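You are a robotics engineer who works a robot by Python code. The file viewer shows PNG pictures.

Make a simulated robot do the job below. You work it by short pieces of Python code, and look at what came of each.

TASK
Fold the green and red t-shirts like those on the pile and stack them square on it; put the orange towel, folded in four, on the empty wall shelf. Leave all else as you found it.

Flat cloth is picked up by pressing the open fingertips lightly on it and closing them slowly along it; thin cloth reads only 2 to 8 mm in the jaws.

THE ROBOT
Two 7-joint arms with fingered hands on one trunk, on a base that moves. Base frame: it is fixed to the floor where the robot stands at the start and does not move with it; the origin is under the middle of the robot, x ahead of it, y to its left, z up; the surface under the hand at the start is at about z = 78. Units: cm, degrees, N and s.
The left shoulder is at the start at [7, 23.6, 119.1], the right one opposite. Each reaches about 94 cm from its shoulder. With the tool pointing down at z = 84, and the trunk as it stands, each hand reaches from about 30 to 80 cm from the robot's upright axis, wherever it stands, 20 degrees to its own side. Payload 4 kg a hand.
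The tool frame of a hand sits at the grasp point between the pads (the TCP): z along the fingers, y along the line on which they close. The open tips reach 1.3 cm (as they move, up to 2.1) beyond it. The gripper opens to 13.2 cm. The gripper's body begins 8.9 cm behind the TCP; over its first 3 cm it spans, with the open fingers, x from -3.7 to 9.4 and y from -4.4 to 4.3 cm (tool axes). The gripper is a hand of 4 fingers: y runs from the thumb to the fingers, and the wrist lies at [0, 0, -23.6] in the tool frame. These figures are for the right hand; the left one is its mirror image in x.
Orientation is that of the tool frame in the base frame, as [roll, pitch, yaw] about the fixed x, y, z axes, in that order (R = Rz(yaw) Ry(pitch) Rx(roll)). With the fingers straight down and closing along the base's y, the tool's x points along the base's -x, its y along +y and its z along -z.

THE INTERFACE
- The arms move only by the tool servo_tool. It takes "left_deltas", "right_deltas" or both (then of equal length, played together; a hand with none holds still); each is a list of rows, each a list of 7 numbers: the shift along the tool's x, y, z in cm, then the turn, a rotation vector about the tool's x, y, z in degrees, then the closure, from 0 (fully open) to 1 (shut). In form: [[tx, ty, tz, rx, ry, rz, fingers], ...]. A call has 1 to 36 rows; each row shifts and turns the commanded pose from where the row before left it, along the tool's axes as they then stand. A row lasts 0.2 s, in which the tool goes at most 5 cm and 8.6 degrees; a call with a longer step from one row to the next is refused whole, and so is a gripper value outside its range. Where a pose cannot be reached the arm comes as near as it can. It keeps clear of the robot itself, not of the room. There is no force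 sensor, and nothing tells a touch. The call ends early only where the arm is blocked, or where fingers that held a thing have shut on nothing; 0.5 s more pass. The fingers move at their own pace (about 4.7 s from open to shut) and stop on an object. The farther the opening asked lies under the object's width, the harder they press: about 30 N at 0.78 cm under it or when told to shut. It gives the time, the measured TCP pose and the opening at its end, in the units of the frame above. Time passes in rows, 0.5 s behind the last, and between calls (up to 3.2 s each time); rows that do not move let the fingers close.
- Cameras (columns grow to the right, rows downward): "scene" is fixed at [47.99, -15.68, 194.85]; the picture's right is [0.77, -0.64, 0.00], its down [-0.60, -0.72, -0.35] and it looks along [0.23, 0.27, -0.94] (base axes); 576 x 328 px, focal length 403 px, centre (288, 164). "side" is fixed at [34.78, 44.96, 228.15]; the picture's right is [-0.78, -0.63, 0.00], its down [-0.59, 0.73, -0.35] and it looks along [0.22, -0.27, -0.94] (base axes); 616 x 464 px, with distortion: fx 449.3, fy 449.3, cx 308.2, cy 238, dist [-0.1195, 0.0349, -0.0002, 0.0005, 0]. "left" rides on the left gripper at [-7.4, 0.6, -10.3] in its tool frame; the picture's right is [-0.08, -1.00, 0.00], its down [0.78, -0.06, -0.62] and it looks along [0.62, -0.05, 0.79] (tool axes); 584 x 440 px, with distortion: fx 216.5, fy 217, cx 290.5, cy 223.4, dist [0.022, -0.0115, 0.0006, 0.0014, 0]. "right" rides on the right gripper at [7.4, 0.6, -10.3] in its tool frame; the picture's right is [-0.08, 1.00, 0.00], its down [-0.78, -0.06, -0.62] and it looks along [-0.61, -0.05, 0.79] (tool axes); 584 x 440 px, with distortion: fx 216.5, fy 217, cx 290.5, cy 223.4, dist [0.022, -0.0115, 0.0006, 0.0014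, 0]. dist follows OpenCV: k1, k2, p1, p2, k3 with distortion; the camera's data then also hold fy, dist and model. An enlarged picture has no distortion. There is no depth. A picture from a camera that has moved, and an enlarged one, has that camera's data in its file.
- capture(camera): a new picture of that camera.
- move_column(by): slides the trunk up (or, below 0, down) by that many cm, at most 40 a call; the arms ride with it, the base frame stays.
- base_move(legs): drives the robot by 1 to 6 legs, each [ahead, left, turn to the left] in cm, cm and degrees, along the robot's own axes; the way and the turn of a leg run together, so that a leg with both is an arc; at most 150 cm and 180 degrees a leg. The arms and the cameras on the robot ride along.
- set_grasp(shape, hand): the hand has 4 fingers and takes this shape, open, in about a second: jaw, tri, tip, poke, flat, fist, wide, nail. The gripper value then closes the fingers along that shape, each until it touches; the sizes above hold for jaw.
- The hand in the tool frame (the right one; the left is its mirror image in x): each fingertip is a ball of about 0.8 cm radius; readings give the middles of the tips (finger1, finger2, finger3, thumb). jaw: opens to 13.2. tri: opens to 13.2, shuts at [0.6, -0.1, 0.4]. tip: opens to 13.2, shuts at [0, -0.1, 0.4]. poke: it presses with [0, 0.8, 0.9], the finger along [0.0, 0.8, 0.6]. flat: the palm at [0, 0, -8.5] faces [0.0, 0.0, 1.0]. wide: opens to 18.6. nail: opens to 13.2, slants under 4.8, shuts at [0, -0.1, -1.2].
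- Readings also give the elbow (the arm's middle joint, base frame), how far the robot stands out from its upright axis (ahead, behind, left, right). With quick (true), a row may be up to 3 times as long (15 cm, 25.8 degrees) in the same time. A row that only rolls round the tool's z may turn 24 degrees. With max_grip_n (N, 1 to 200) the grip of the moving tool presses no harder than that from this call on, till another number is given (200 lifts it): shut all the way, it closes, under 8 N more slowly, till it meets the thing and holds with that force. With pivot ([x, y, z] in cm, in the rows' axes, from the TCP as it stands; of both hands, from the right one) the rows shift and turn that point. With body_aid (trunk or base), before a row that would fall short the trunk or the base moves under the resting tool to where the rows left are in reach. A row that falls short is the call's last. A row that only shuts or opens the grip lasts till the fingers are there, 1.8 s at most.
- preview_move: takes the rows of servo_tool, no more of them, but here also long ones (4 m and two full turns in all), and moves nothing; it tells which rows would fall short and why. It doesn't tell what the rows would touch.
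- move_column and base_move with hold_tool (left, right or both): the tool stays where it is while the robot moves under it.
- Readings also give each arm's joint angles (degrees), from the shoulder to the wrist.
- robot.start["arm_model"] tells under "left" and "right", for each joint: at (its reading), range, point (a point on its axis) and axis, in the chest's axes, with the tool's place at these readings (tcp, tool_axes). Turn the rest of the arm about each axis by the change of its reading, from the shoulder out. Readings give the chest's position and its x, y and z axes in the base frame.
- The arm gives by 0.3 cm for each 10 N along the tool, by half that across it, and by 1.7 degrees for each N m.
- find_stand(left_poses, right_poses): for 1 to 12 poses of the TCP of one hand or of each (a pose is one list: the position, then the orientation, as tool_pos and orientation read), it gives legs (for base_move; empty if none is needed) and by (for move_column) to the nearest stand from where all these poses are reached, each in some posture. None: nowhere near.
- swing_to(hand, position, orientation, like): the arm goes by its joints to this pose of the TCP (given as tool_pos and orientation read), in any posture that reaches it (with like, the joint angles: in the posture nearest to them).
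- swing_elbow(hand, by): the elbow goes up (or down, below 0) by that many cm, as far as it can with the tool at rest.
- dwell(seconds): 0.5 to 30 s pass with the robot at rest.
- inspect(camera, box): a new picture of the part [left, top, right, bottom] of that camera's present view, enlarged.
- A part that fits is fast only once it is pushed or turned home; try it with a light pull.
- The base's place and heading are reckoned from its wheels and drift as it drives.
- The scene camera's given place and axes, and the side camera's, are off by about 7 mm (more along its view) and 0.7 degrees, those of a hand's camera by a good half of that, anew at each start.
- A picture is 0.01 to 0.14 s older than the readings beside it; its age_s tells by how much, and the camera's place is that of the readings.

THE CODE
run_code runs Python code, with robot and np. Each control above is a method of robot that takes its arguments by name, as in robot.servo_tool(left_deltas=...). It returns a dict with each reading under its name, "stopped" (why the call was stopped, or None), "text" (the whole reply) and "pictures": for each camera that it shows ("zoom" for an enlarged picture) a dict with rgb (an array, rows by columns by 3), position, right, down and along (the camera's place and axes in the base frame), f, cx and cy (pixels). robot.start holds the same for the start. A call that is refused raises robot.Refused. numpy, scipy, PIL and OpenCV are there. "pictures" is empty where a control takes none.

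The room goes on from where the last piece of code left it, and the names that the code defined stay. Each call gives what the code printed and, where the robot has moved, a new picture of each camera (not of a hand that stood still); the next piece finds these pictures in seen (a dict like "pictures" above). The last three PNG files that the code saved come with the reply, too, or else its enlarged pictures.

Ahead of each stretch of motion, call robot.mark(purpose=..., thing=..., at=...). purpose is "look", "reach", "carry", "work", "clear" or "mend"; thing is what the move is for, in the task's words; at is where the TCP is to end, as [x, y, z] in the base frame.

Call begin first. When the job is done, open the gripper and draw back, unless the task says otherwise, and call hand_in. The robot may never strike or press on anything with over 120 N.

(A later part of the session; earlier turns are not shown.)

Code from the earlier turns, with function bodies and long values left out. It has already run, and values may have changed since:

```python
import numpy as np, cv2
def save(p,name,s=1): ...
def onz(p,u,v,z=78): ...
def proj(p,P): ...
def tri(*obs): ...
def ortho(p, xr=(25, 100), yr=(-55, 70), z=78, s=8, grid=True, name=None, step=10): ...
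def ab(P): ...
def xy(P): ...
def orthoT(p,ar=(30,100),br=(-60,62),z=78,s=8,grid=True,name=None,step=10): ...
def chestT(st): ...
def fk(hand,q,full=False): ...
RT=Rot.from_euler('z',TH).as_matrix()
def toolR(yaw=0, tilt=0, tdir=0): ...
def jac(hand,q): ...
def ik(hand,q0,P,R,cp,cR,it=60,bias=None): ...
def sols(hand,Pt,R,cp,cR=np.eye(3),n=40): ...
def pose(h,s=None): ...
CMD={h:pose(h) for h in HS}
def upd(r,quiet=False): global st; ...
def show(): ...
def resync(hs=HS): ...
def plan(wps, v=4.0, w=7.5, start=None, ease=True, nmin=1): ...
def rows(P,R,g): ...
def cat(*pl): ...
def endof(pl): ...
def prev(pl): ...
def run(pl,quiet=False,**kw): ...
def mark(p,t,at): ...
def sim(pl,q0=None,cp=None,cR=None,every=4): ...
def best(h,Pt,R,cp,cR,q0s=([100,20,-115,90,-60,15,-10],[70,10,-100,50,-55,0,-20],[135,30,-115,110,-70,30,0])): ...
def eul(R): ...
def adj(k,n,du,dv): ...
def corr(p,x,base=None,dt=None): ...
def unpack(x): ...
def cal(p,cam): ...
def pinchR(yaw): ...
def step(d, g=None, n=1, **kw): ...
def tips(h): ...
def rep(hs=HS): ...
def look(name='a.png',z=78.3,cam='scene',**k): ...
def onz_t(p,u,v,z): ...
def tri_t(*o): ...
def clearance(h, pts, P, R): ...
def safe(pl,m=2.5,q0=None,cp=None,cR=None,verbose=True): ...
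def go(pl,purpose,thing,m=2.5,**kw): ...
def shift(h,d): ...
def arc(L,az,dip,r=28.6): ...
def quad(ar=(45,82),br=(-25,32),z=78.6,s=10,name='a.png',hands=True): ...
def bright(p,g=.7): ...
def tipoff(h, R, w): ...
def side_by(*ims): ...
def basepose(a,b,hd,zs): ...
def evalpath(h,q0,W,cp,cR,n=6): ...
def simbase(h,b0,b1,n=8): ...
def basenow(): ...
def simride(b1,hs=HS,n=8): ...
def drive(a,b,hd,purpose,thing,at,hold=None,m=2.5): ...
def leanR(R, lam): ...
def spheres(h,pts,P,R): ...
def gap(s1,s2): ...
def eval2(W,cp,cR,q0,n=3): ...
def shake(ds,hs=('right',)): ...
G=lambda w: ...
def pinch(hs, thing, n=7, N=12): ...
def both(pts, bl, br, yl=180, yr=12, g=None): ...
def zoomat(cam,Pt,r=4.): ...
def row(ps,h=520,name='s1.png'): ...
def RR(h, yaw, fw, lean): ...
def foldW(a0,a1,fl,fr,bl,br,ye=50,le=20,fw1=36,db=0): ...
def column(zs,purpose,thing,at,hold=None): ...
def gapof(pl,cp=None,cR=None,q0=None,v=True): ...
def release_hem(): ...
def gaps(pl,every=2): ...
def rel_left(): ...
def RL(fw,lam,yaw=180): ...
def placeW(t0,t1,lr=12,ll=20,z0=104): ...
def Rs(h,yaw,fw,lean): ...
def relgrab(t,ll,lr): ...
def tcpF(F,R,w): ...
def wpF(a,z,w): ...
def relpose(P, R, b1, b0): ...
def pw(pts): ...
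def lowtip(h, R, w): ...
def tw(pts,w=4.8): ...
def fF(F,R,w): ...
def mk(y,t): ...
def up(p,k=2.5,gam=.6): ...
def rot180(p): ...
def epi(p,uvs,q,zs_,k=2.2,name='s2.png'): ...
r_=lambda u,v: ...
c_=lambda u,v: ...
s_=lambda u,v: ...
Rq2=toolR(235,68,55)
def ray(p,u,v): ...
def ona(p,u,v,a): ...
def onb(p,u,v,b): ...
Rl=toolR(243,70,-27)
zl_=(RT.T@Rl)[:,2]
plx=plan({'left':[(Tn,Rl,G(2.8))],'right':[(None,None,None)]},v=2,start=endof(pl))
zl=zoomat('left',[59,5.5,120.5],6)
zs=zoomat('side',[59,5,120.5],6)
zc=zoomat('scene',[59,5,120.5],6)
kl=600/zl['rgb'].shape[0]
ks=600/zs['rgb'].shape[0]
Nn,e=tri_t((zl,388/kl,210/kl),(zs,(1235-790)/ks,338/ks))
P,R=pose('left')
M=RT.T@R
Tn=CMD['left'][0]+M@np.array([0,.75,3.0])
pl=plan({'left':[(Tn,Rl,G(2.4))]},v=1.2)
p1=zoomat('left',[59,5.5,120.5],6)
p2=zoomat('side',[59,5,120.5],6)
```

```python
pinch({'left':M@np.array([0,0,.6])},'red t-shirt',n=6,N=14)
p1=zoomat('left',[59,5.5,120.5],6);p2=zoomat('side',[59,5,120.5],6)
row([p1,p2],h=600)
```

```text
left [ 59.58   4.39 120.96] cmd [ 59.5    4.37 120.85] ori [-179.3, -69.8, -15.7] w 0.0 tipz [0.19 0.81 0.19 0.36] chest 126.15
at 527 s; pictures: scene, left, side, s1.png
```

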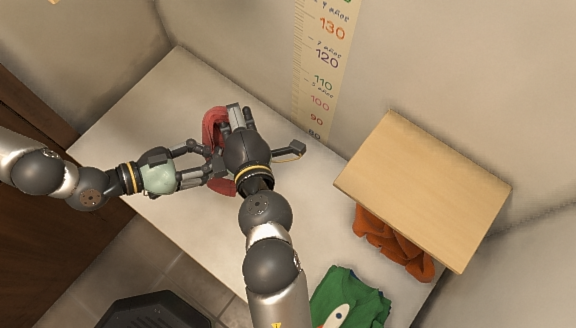

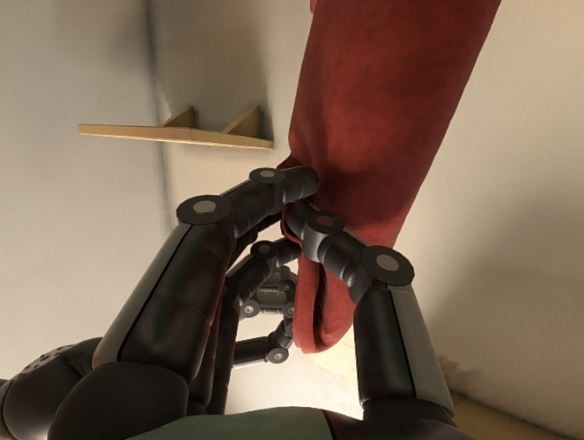

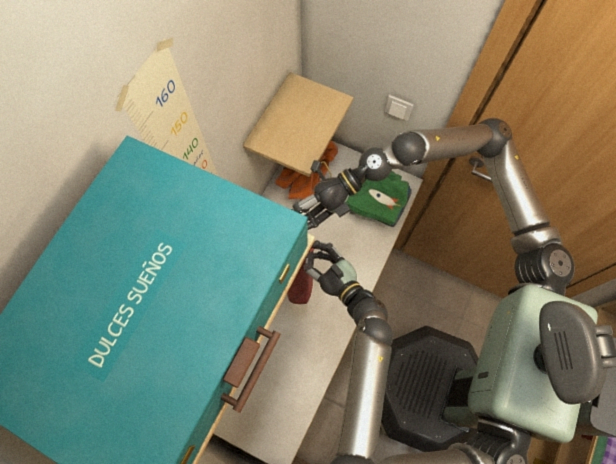

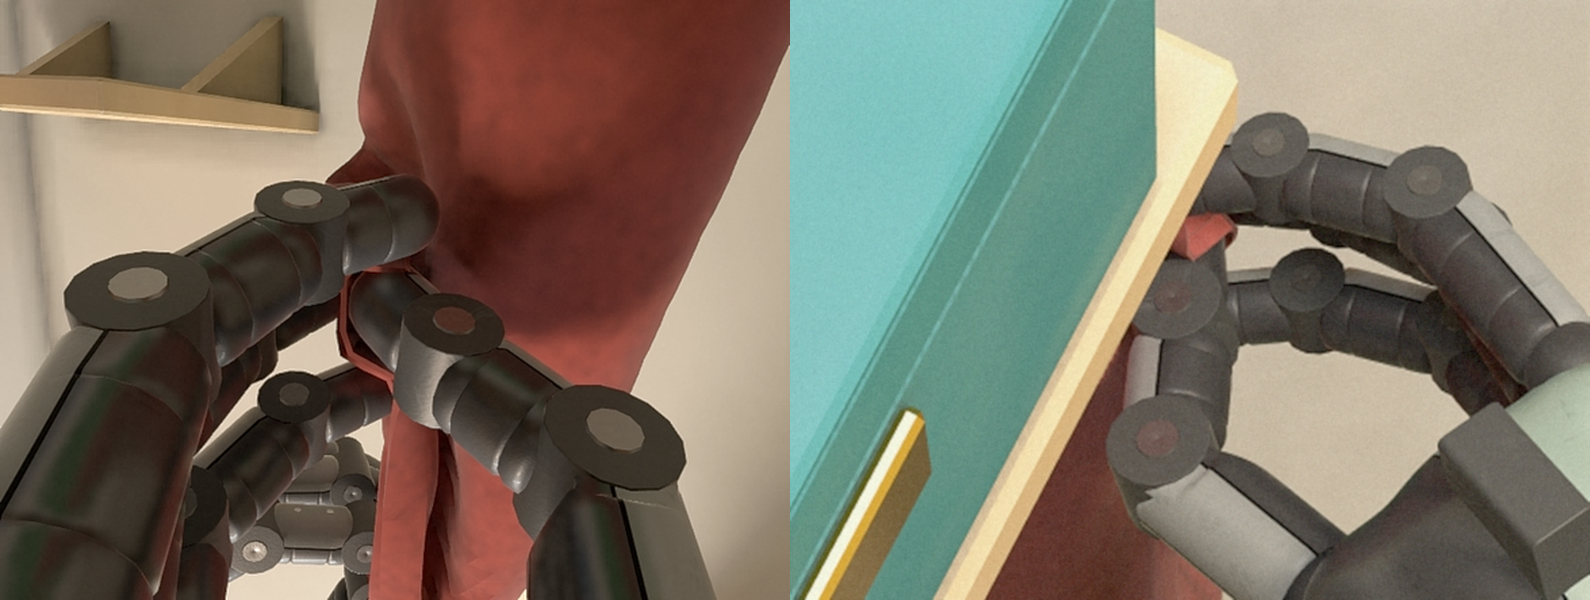

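```python
pl=plan({'left':[((57.5,10,125),toolR(222,60,-20),1.),((56,16,130),RL(52,6,195),1.)],'right':[((64.5,3.5,129),Rq2,1.),((61.5,5.5,125),toolR(228,66,58),1.)]},v=2.2)
gapof(pl)
go(pl,'work','red t-shirt',m=4)
row([robot.capture(camera='left')['pictures']['left'],zoomat('scene',[58,11,125],12)],h=600)
```

```text
gap between arms 5.5 row 3
left least room 10.3 leftwall row 3 ikerr 0.0 elbow b 45..46 end q [ 145.   26. -110.  114.  -63.   -4.   11.] el [ 20.  45. 152.]
right least room 8.4 rightwall row 10 ikerr 0.0 elbow b -41..-40 end q [100.  54. -81. 109. -38.   4. -70.] el [ 30. -41. 130.]
10 rows: every row is in reach
left P [ 56.06  15.95 130.05] cmd [ 56.  16. 130.] z [ 0.78 -0.09 -0.61] y [-0.61 -0.3  -0.73] w 0.0 q [ 145.   25. -109.  114.  -64.   -4.   11.] el [ 20.  45. 152.]
right P [ 61.61   5.47 124.95] cmd [ 61.5   5.5 125. ] z [ 0.49  0.77 -0.4 ] y [-0.36 -0.24 -0.9 ] w 0.37 q [100.  55. -82. 110. -37.   4. -70.] el [ 30. -41. 131.]
t 529.8 chest [-4.31, 5.93, 126.15] base [-4.65, 5.78, 16.4] out [68.0, 29.0, 43.0, 58.0]
at 530 s; pictures: scene, right, left, side, s1.png
```

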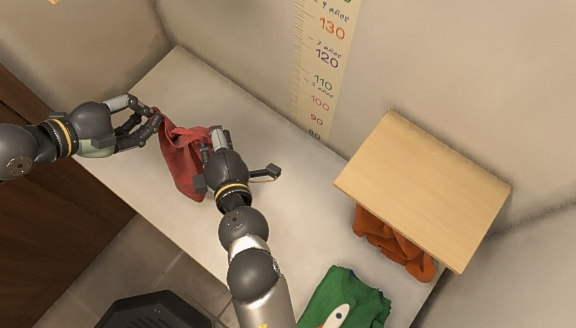

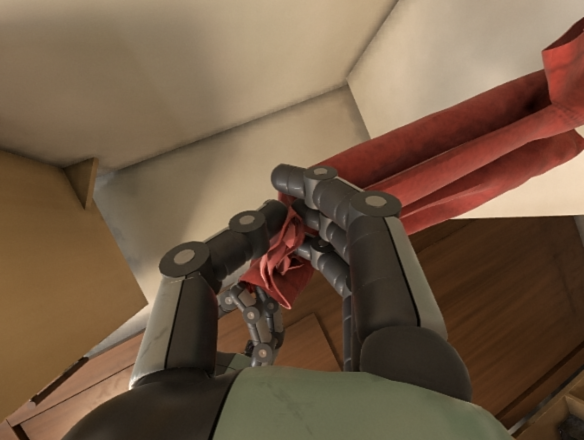

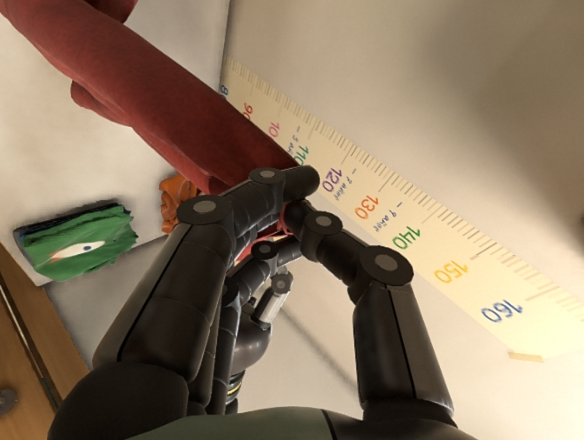

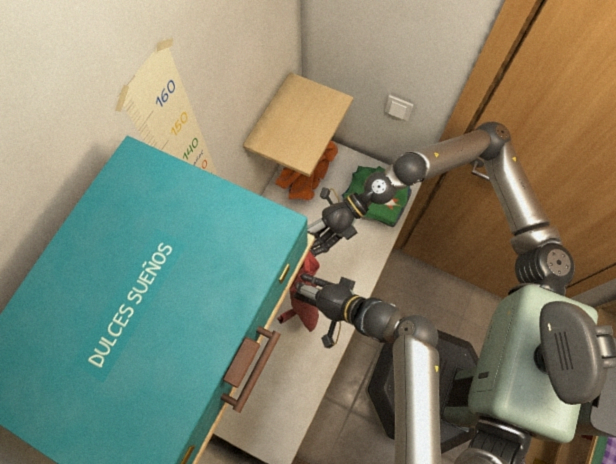

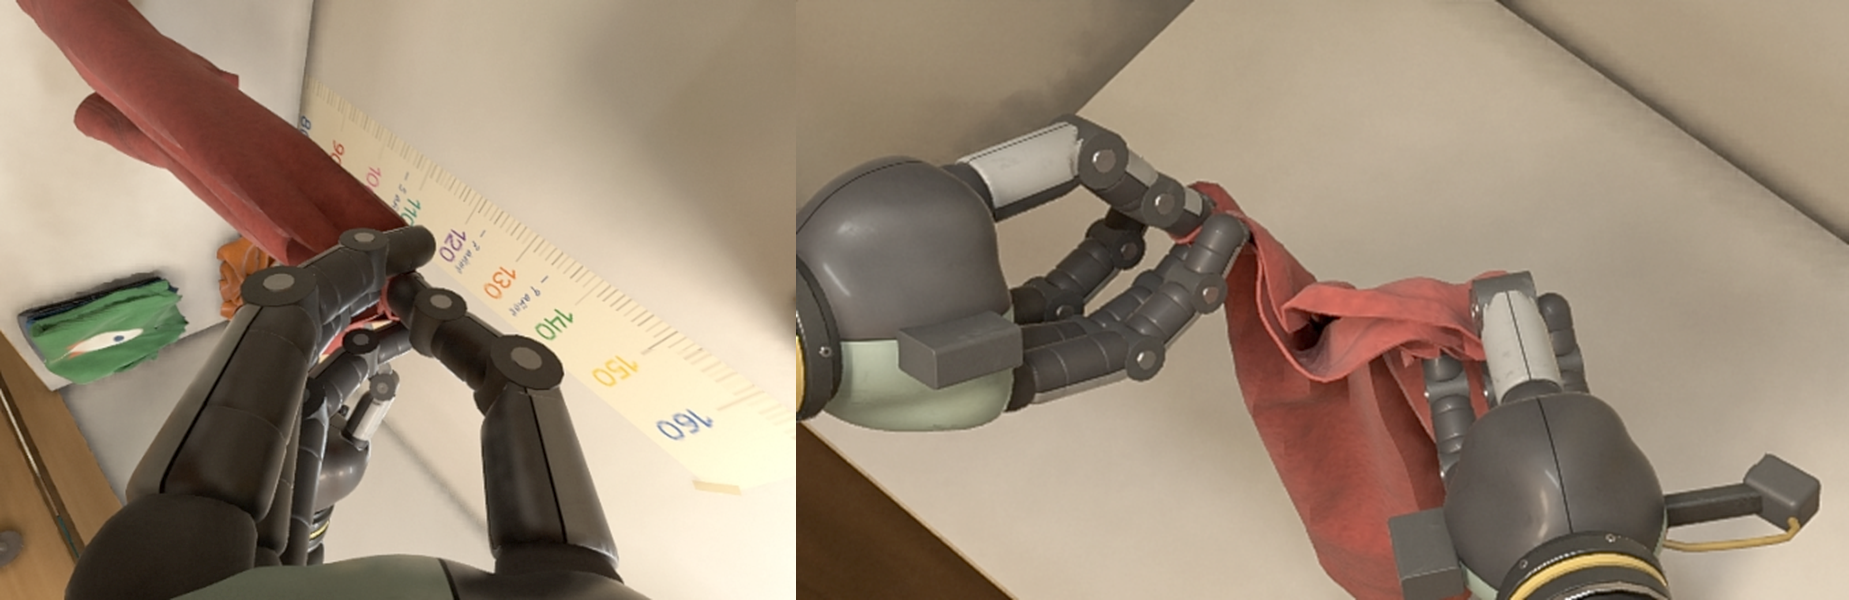

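```python
Rq3=toolR(222,62,60)
pl1=plan({'left':[((56,19,132),RL(52,3,188),1.)],'right':[((60,10,121),Rq3,1.)]},v=2.2)
pl2=plan({'left':[((56,20,133),RL(52,3,186),1.)],'right':[((59.6,9.6,120),Rq3,G(3))]},nmin=6,ease=False,start=endof(pl1))
pl3=plan({'left':[((56,21,133.5),RL(53,0,183),1.),((56,22,134),RL(54,0,180),1.)],'right':[((57,5,119.5),Rq3,G(4)),((54,3,113),RL(32,-48,185),G(4))]},v=2.5,start=endof(pl2))
pl=cat(pl1,pl2,pl3);gapof(pl)
go(pl,'work','red t-shirt',m=4)
row([robot.capture(camera='right')['pictures']['right'],zoomat('scene',[57,20,115],18)],h=600)
zr=zoomat('right',[57,21,115],16);save(up(zr,2)[::-1,::-1],'s2.png')
```

```text
gap between arms 8.4 row 1
left least room 10.0 leftwall row 18 ikerr 0.0 elbow b 45..47 end q [ 151.   30. -113.  113.  -66.   -1.  -11.] el [ 17.  47. 153.]
right least room 5.1 rightwall row 17 ikerr 0.0 elbow b -44..-38 end q [ 91.  63. -83. 126. -39.  -7. -29.] el [ 27. -44. 127.]
18 rows: every row is in reach
left P [ 56.05  22.03 134.02] cmd [ 56.  22. 134.] z [ 0.81 -0.   -0.59] y [-0.59  0.   -0.81] w 0.0 q [ 151.   30. -113.  114.  -66.   -1.  -10.] el [ 16.  47. 153.]
right P [ 54.04   3.01 112.87] cmd [ 54.   3. 113.] z [ 0.47  0.7  -0.54] y [-0.84  0.16 -0.53] w 3.84 q [ 92.  63. -84. 126. -39.  -7. -29.] el [ 26. -44. 127.]
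t 537.2 chest [-4.39, 5.96, 126.21] base [-4.65, 5.78, 16.4] out [62.0, 29.0, 46.0, 60.0]
at 538 s; pictures: scene, right, left, side, s1.png, s2.png
```

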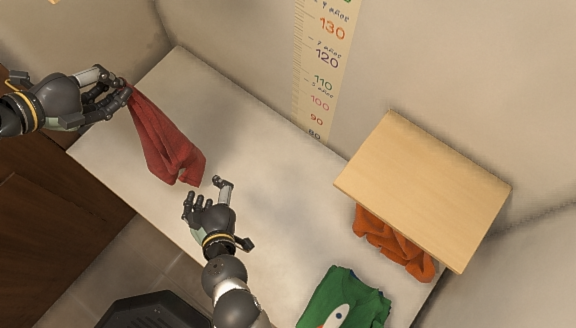

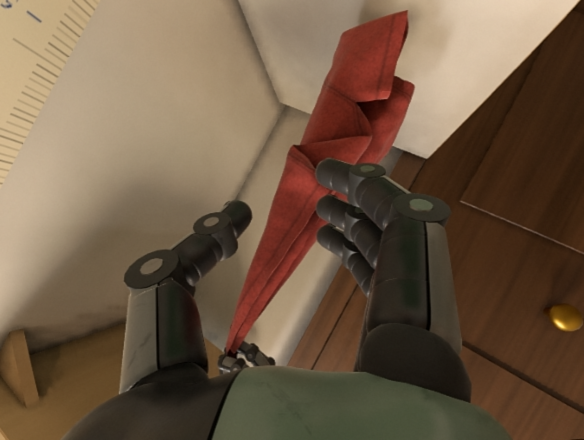

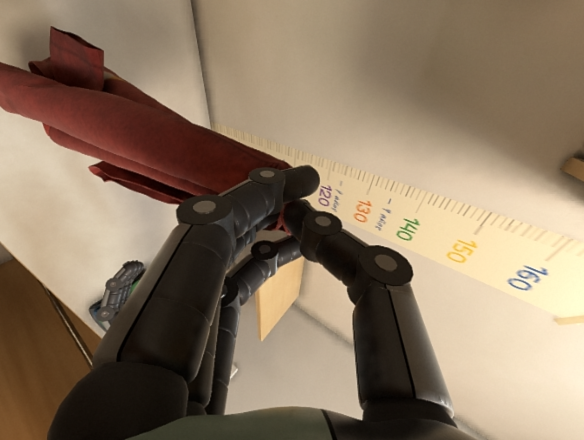

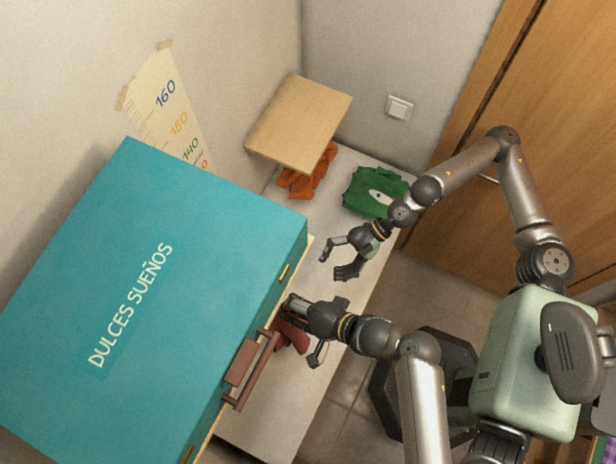

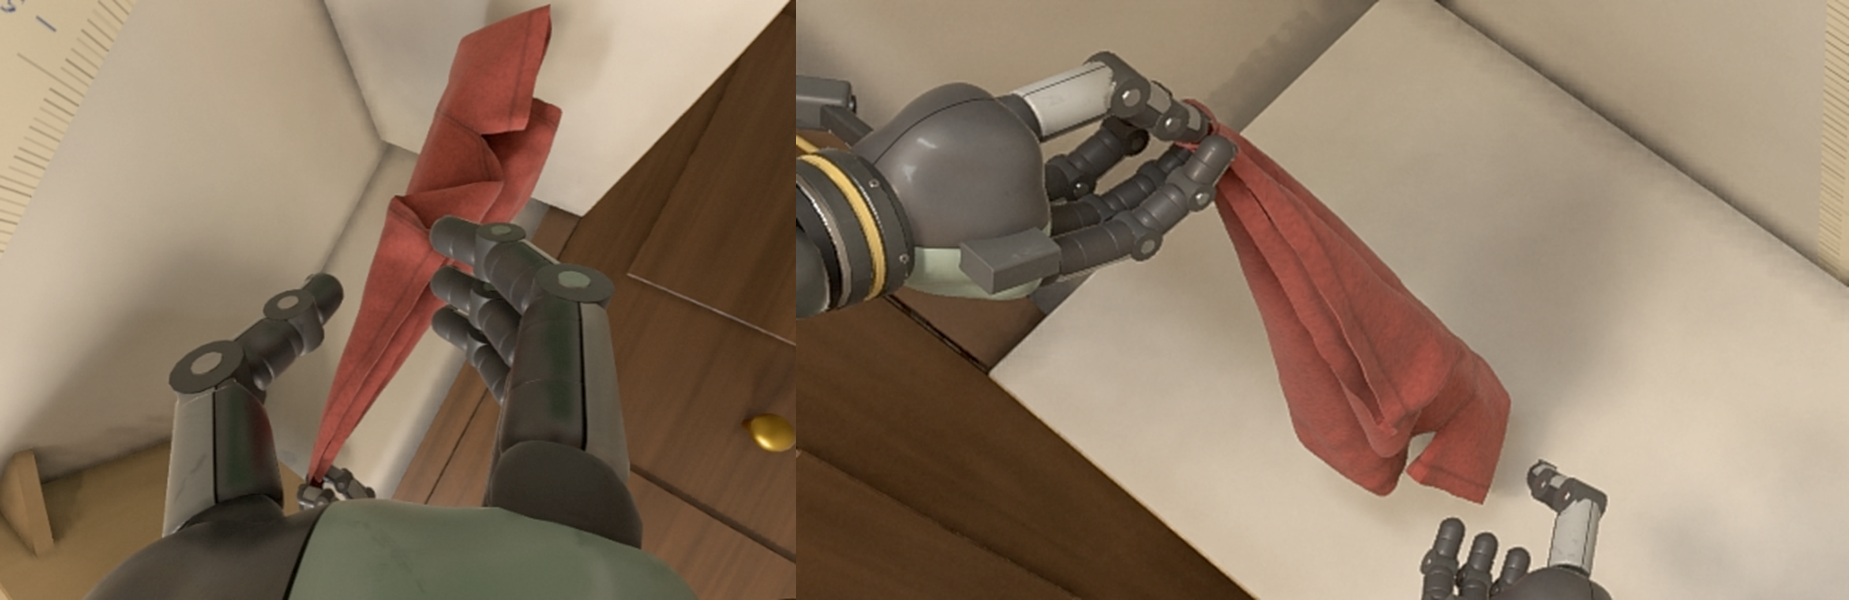

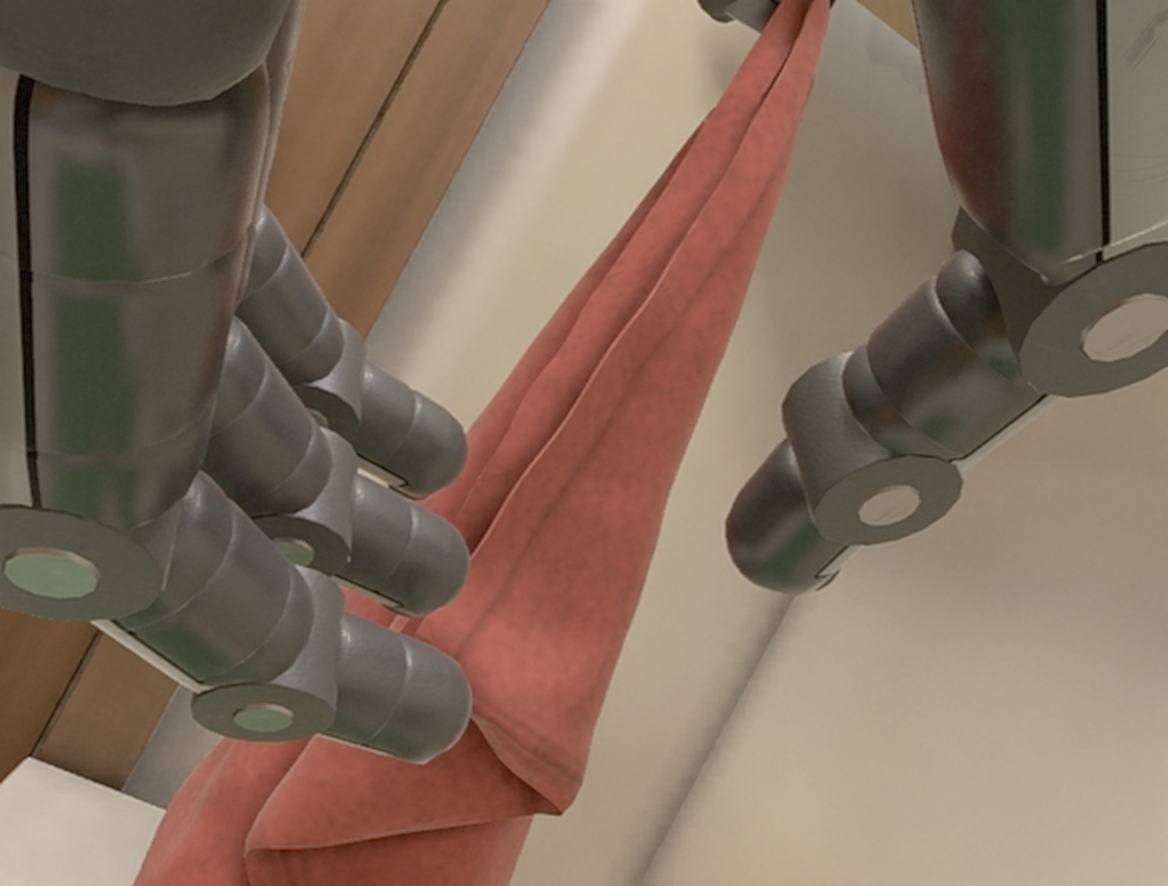

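```python
zc=zoomat('scene',[55,18,107],6);zl=zoomat('left',[55,18,107],7);zr=zoomat('right',[56,19,107],7)
save(up(zc,2),'s1.png');save(up(zl,2),'s2.png');save(up(zr,2),'s3.png')
```

```text
at 538 s; pictures: s1.png, s2.png, s3.png
```

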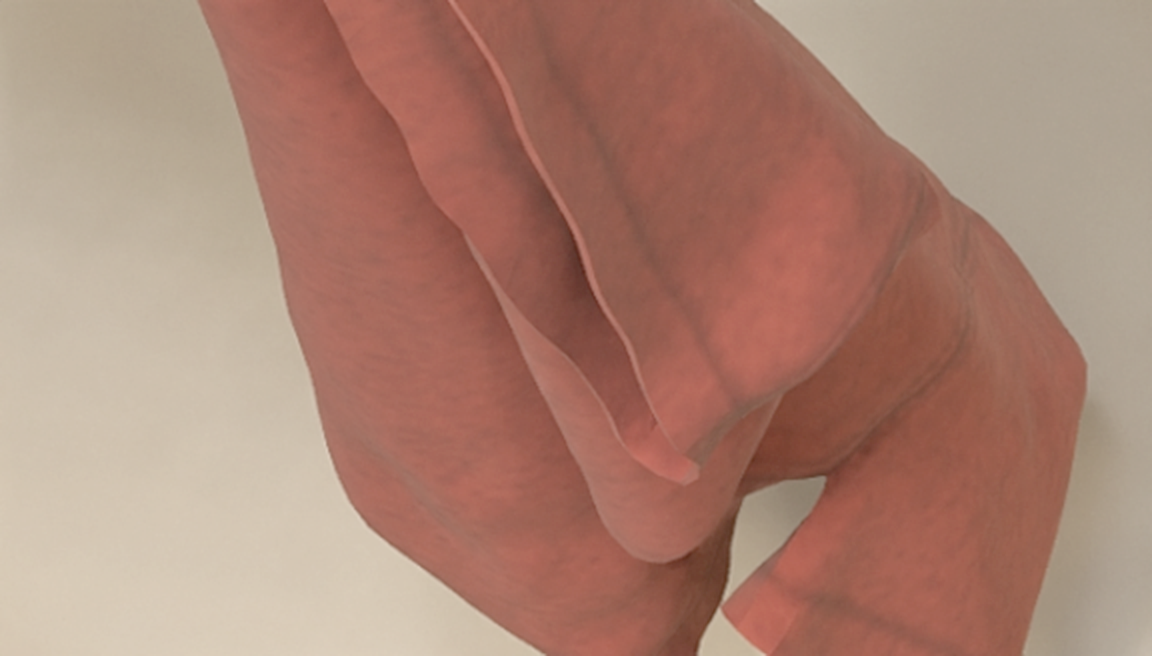

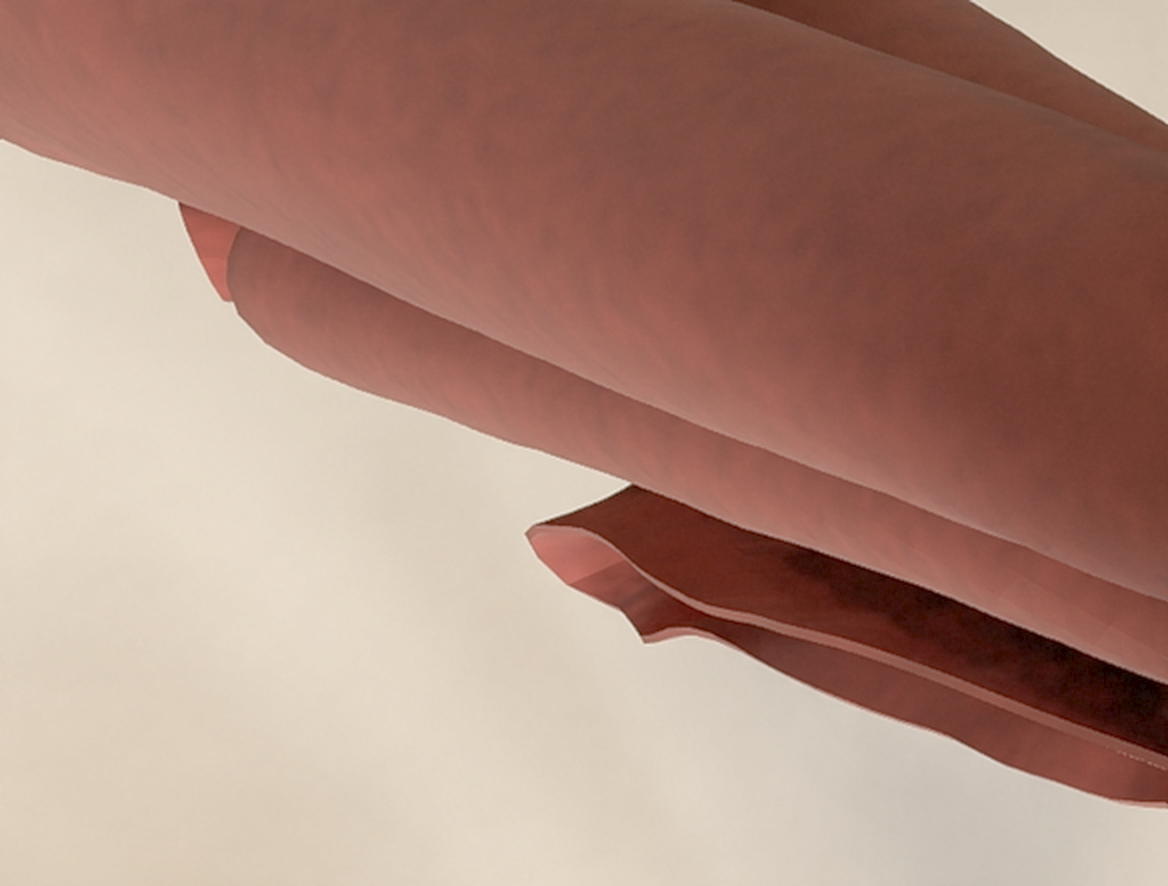

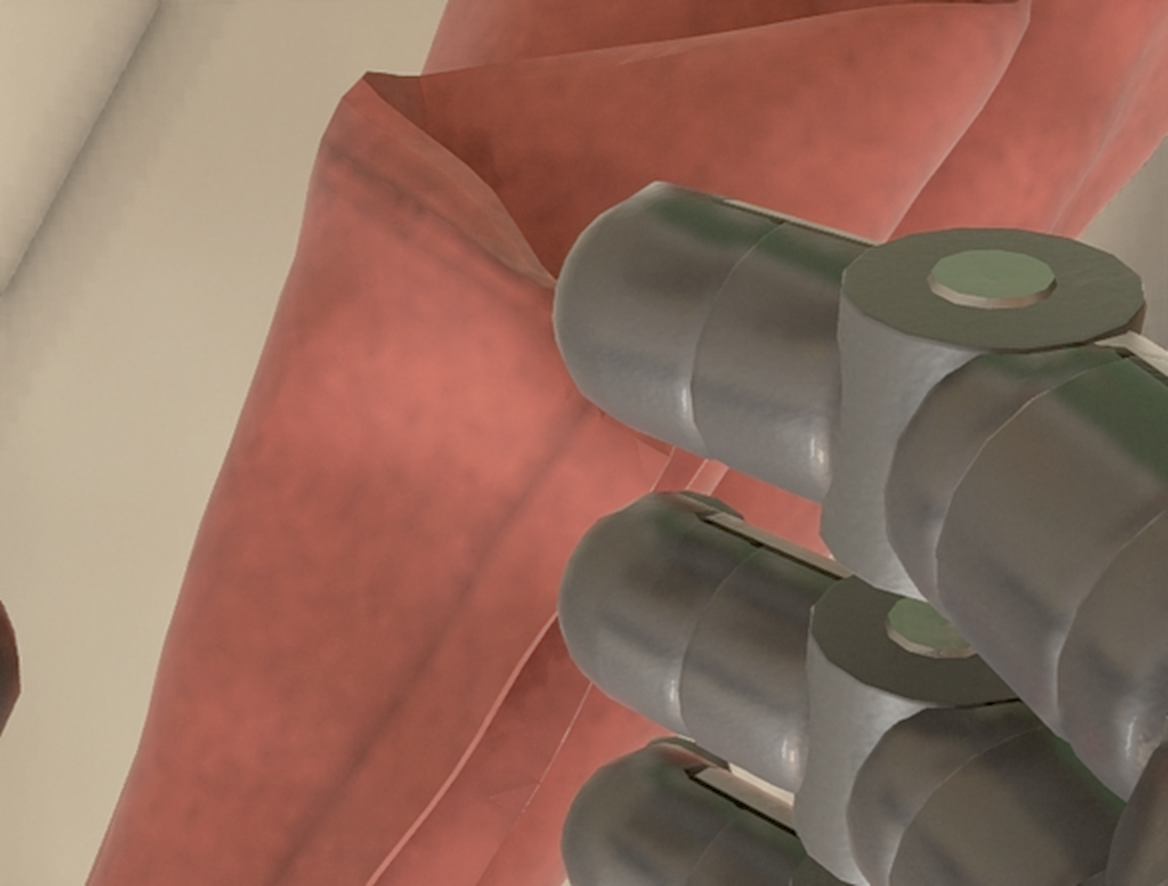

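```python
print('tip',tri_t((zc,695/2,478/2),(zl,530/2,537/2)))
print('tip2',tri_t((zc,697/2,465/2),(zl,645/2,640/2)))
print('back kink',tri_t((zc,625/2,445/2),(zl,600/2,535/2)))
print('stitch cross',tri_t((zc,735/2,405/2),(zr,605/2,395/2)))
print('apex',tri_t((zc,930/2,170/2),(zr,365/2,75/2)))
print('front edge up',tri_t((zc,590/2,280/2),(zr,490/2,715/2)))
print('lower lobe',tri_t((zc,665/2,560/2),(zr,1025/2,5/2),(zl,235/2,295/2)))
```

```text
tip (array([ 46.88,  10.39, 171.43]), [31.96, 31.96])
tip2 (array([ 44.3 ,  13.64, 187.2 ]), [40.89, 40.89])
back kink (array([ 45.53,  11.53, 176.42]), [34.39, 34.39])
stitch cross (array([66.21, 22.05, 88.02]), [14.15, 14.15])
apex (array([91.79, 44.26, 62.26]), [27.06, 27.06])
front edge up (array([62.69, 16.8 , 99.17]), [11.82, 11.82])
lower lobe (array([ 32.78, -20.22, 231.44]), [26.64, 104.9, 127.82])
at 538 s; pictures: none, as the robot has not moved
```

```python
import linecache,re
fn=tri.__code__.co_filename
src=''.join(linecache.getlines(fn)); i=src.find('def ray')
exec(src[i:src.find('def onz',i)])
def ona(p,u,v,a): o,d=ray(p,u,v);o,d=ab(o),ab(d);return o+d*(a-o[0])/d[0]
def onb(p,u,v,b): o,d=ray(p,u,v);o,d=ab(o),ab(d);return o+d*(b-o[1])/d[1]
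print('tip',tri_t((zc,695/2,478/2),(zl,530/2,537/2)))
print('tip2',tri_t((zc,697/2,465/2),(zl,645/2,640/2)))
print('back kink',tri_t((zc,625/2,445/2),(zl,600/2,535/2)))
print('stitch cross',tri_t((zc,735/2,405/2),(zr,605/2,395/2)))
print('apex',tri_t((zc,930/2,170/2),(zr,365/2,75/2)))
print('front edge up',tri_t((zc,590/2,280/2),(zr,490/2,715/2)))
print('lower lobe',tri_t((zc,665/2,560/2),(zr,1025/2,5/2),(zl,235/2,295/2)))
```

```text
tip (array([ 54.42,  15.76, 103.88]), [0.15, 0.15])
tip2 (array([ 54.49,  14.69, 106.63]), [0.03, 0.03])
back kink (array([ 54.37,  16.33, 106.06]), [0.37, 0.37])
stitch cross (array([ 55.51,  14.71, 107.22]), [0.16, 0.16])
apex (array([ 61.73,  16.74, 103.83]), [0.29, 0.29])
front edge up (array([ 55.07,  16.28, 111.68]), [0.16, 0.16])
lower lobe (array([53.38, 18.29, 97.92]), [0.58, 0.36, 0.35])
at 538 s; pictures: none, as the robot has not moved
```

```python
Rf=toolR(116,70,26);zf=(RT.T@Rf)[:,2]
Tf=np.array([55.8,15.6,105.6])
pl=plan({'right':[((50.5,8,109),toolR(148,64,40),G(3.6)),(Tf-4.2*zf,Rf,G(3.2))]},v=2.5)
plx=plan({'right':[(Tf,Rf,G(3))]},start=endof(pl));safe(cat(pl,plx));prev(cat(pl,plx))
go(pl,'reach','red t-shirt',m=4)
zr=zoomat('right',[54.5,15.6,105.5],6);zc=zoomat('scene',[54,15.6,105.5],6);zl=zoomat('left',[54,15.6,105.5],6)
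row([zr,zc],h=600);save(up(zl,1.6),'s2.png')
```

```text
right least room 5.1 rightwall row 1 ikerr 0.0 elbow b -44..-29 end q [ 80.  32. -99. 122. -11. -69.  12.] el [ 37. -29. 120.]
12 rows: every row is in reach
right least room 5.1 rightwall row 1 ikerr 0.0 elbow b -44..-31 end q [ 76.  35. -93. 130. -17. -74.  12.] el [ 36. -31. 118.]
9 rows: every row is in reach
left P [ 56.    22.03 134.03] cmd [ 56.  22. 134.] z [ 0.81  0.   -0.59] y [-0.59 -0.   -0.81] w 0.0 q [ 152.   30. -113.  114.  -66.   -1.  -10.] el [ 16.  47. 153.]
right P [ 52.29  13.97 106.95] cmd [ 52.25  13.87 107.04] z [ 0.85  0.41 -0.34] y [-0.44  0.9  -0.  ] w 3.22 q [ 76.  35. -94. 131. -14. -75.  11.] el [ 36. -31. 119.]
t 540.3 chest [-4.4, 6.01, 126.16] base [-4.65, 5.78, 16.4] out [62.0, 29.0, 46.0, 48.0]
at 540 s; pictures: scene, right, side, s1.png, s2.png
```

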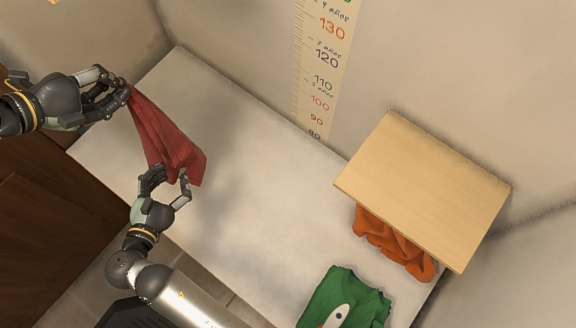

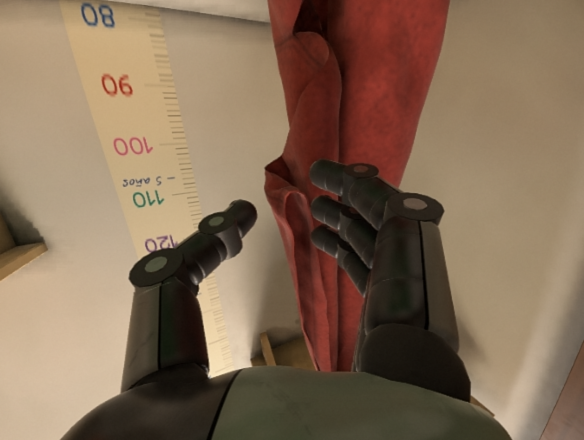

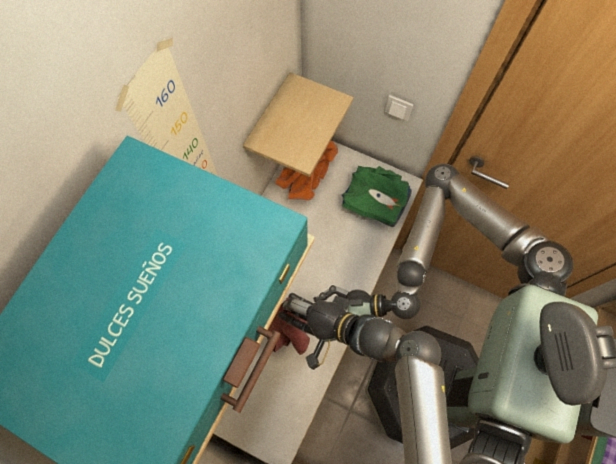

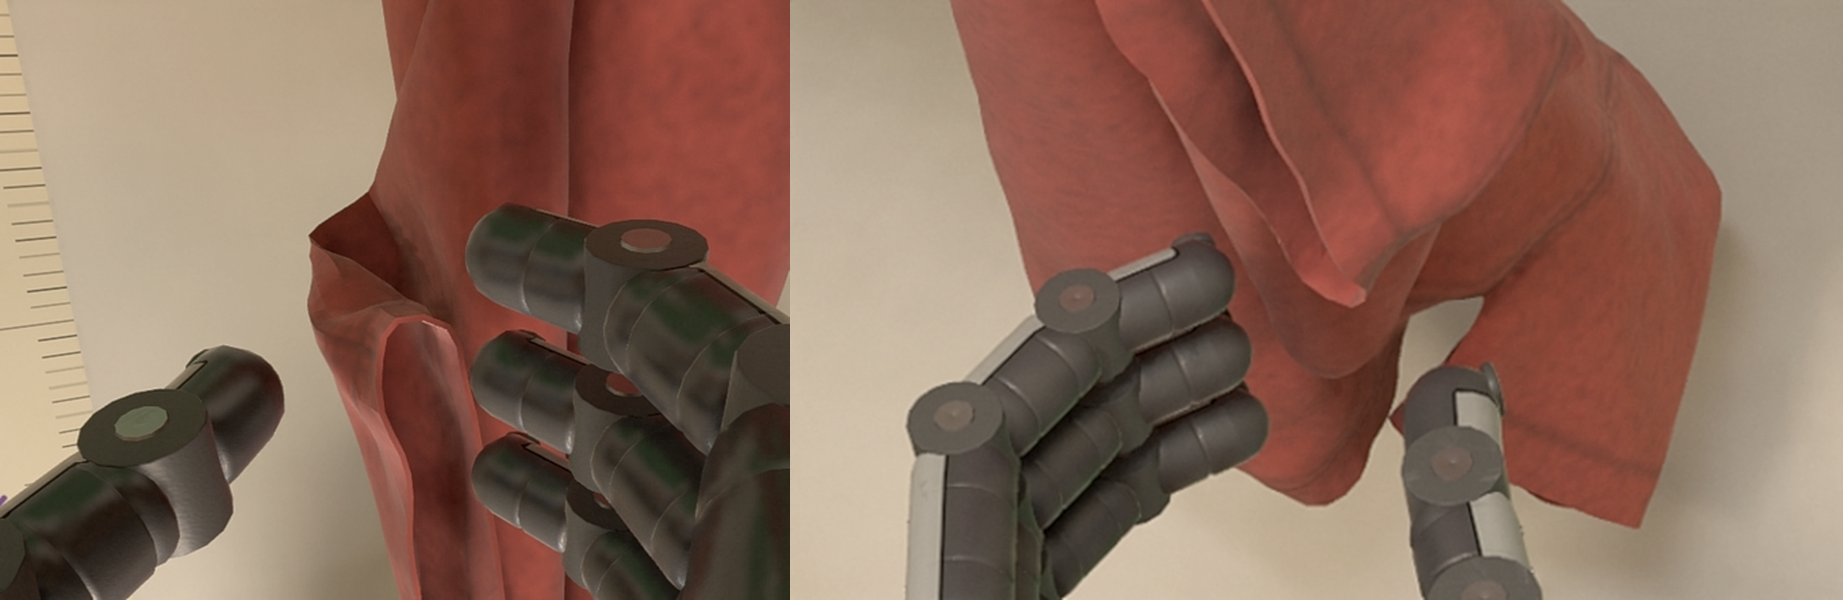

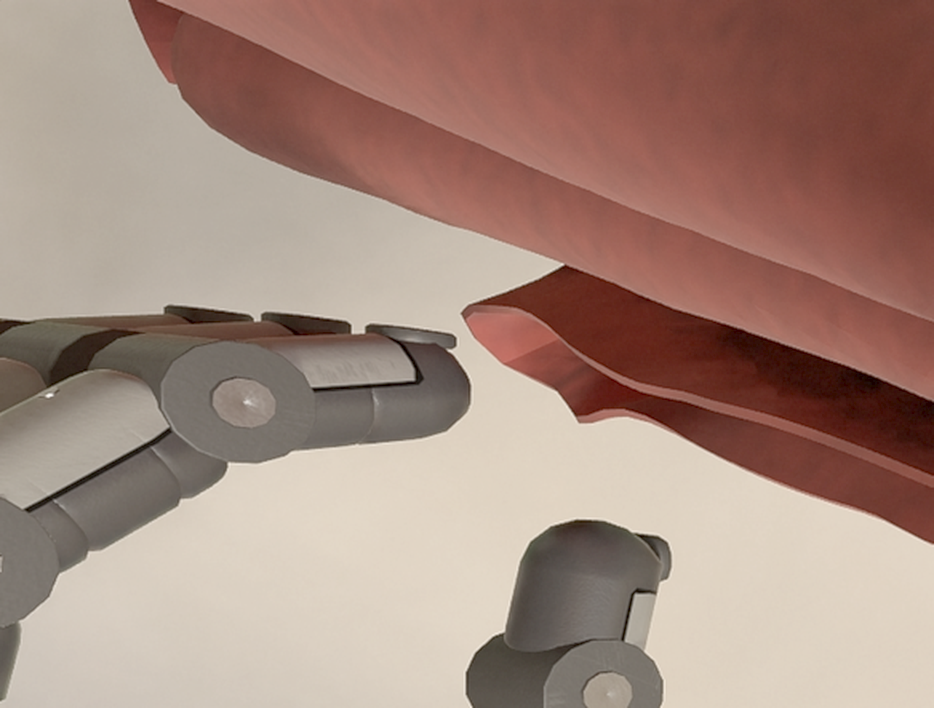

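```python
kr=600/zr['rgb'].shape[0];kc=600/zc['rgb'].shape[0]
P,R=pose('right');M=RT.T@R
for n,obs in (('U',((zr,415/kr,318/kr),(zc,565/kc,303/kc))),('U3',((zr,425/kr,320/kr),(zl,468/1.6,310/1.6))),('front kink',((zr,380/kr,370/kr),(zl,580/1.6,420/1.6))),('back',((zr,468/kr,400/kr),(zl,600/1.6,375/1.6)))):
    X,e=tri_t(*obs);print(n,X,e,(M.T@(X-P)).round(2))
```

```text
U [ 54.28  15.42 105.7 ] [0.39, 0.39] [0.35 0.45 2.7 ]
U3 [ 54.27  16.31 105.84] [0.25, 0.25] [0.09 1.25 3.01]
front kink [ 54.6   14.95 106.93] [0.18, 0.18] [-0.83 -0.12  2.36]
back [ 54.68  16.54 108.08] [0.63, 0.63] [-2.18  1.27  2.68]
at 540 s; pictures: none, as the robot has not moved
```

```python
P0=CMD['right'][0].copy()
pl=plan({'right':[(P0+M@np.array([-1.2,1.0,1.2]),Rf,G(3.3)),(P0+M@np.array([-1.4,.8,4.3]),Rf,G(3.0))]},v=1.2)
go(pl,'reach','red t-shirt',m=4,quiet=True)
p1=zoomat('right',[55,15.6,106.5],5);p2=zoomat('scene',[55,15.6,106.5],5)
row([p1,p2],h=600)
```

```text
right least room 15.6 lever row 1 ikerr 0.0 elbow b -31..-29 end q [ 74.  31. -89. 122. -16. -70.   8.] el [ 37. -29. 117.]
6 rows: every row is in reach
at 543 s; pictures: scene, right, side, s1.png
```

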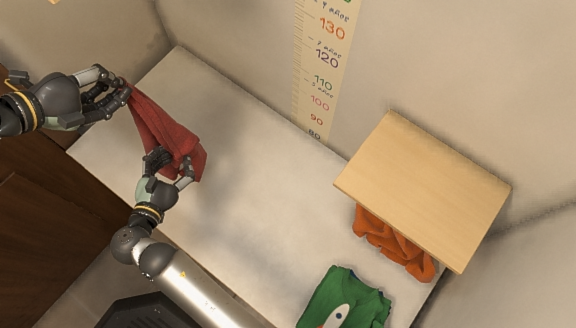

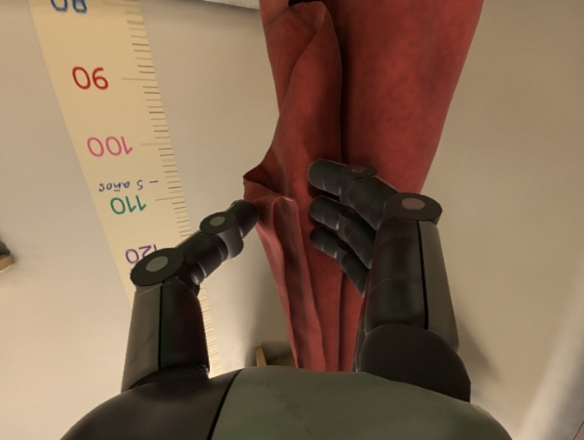

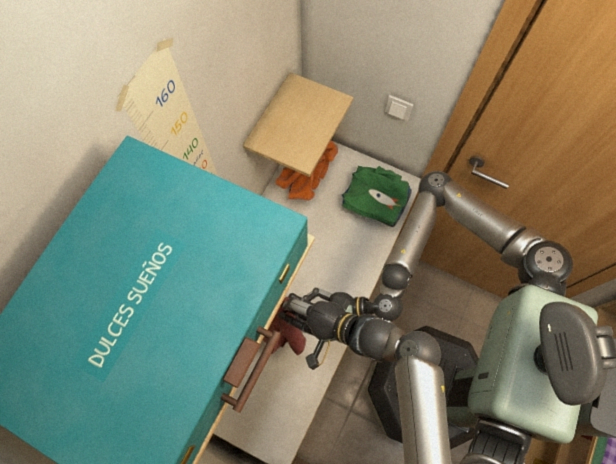

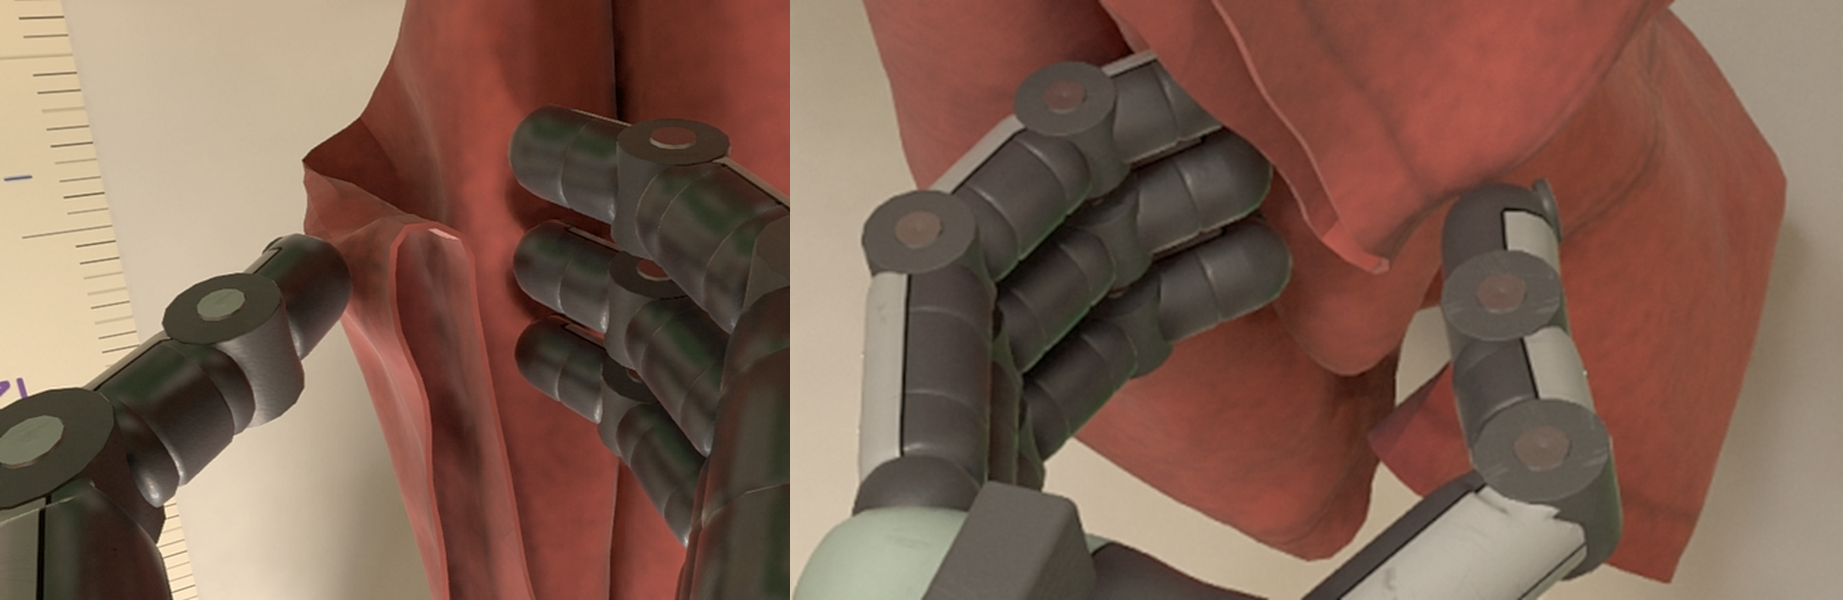

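```python
mark('reach','red t-shirt',CMD['right'][0]+M@np.array([-1.4,-.2,.6]))
step({'right':M@np.array([-1.4,-.2,.3])},n=2)
pinch({'right':M@np.array([0,-.2,.3])},'red t-shirt',n=6,N=14)
p1=zoomat('right',[55,15.6,107.5],5);p2=zoomat('scene',[55,15.6,107.5],5)
row([p1,p2],h=600)
```

```text
right [ 57.19  16.7  107.94] cmd [ 57.08  16.66 108.  ] ori [-179.1, 70.1, -141.2] w 0.28 tipz [ 0.15  0.62  0.14 -0.05] chest 126.15
at 547 s; pictures: scene, right, side, s1.png
```

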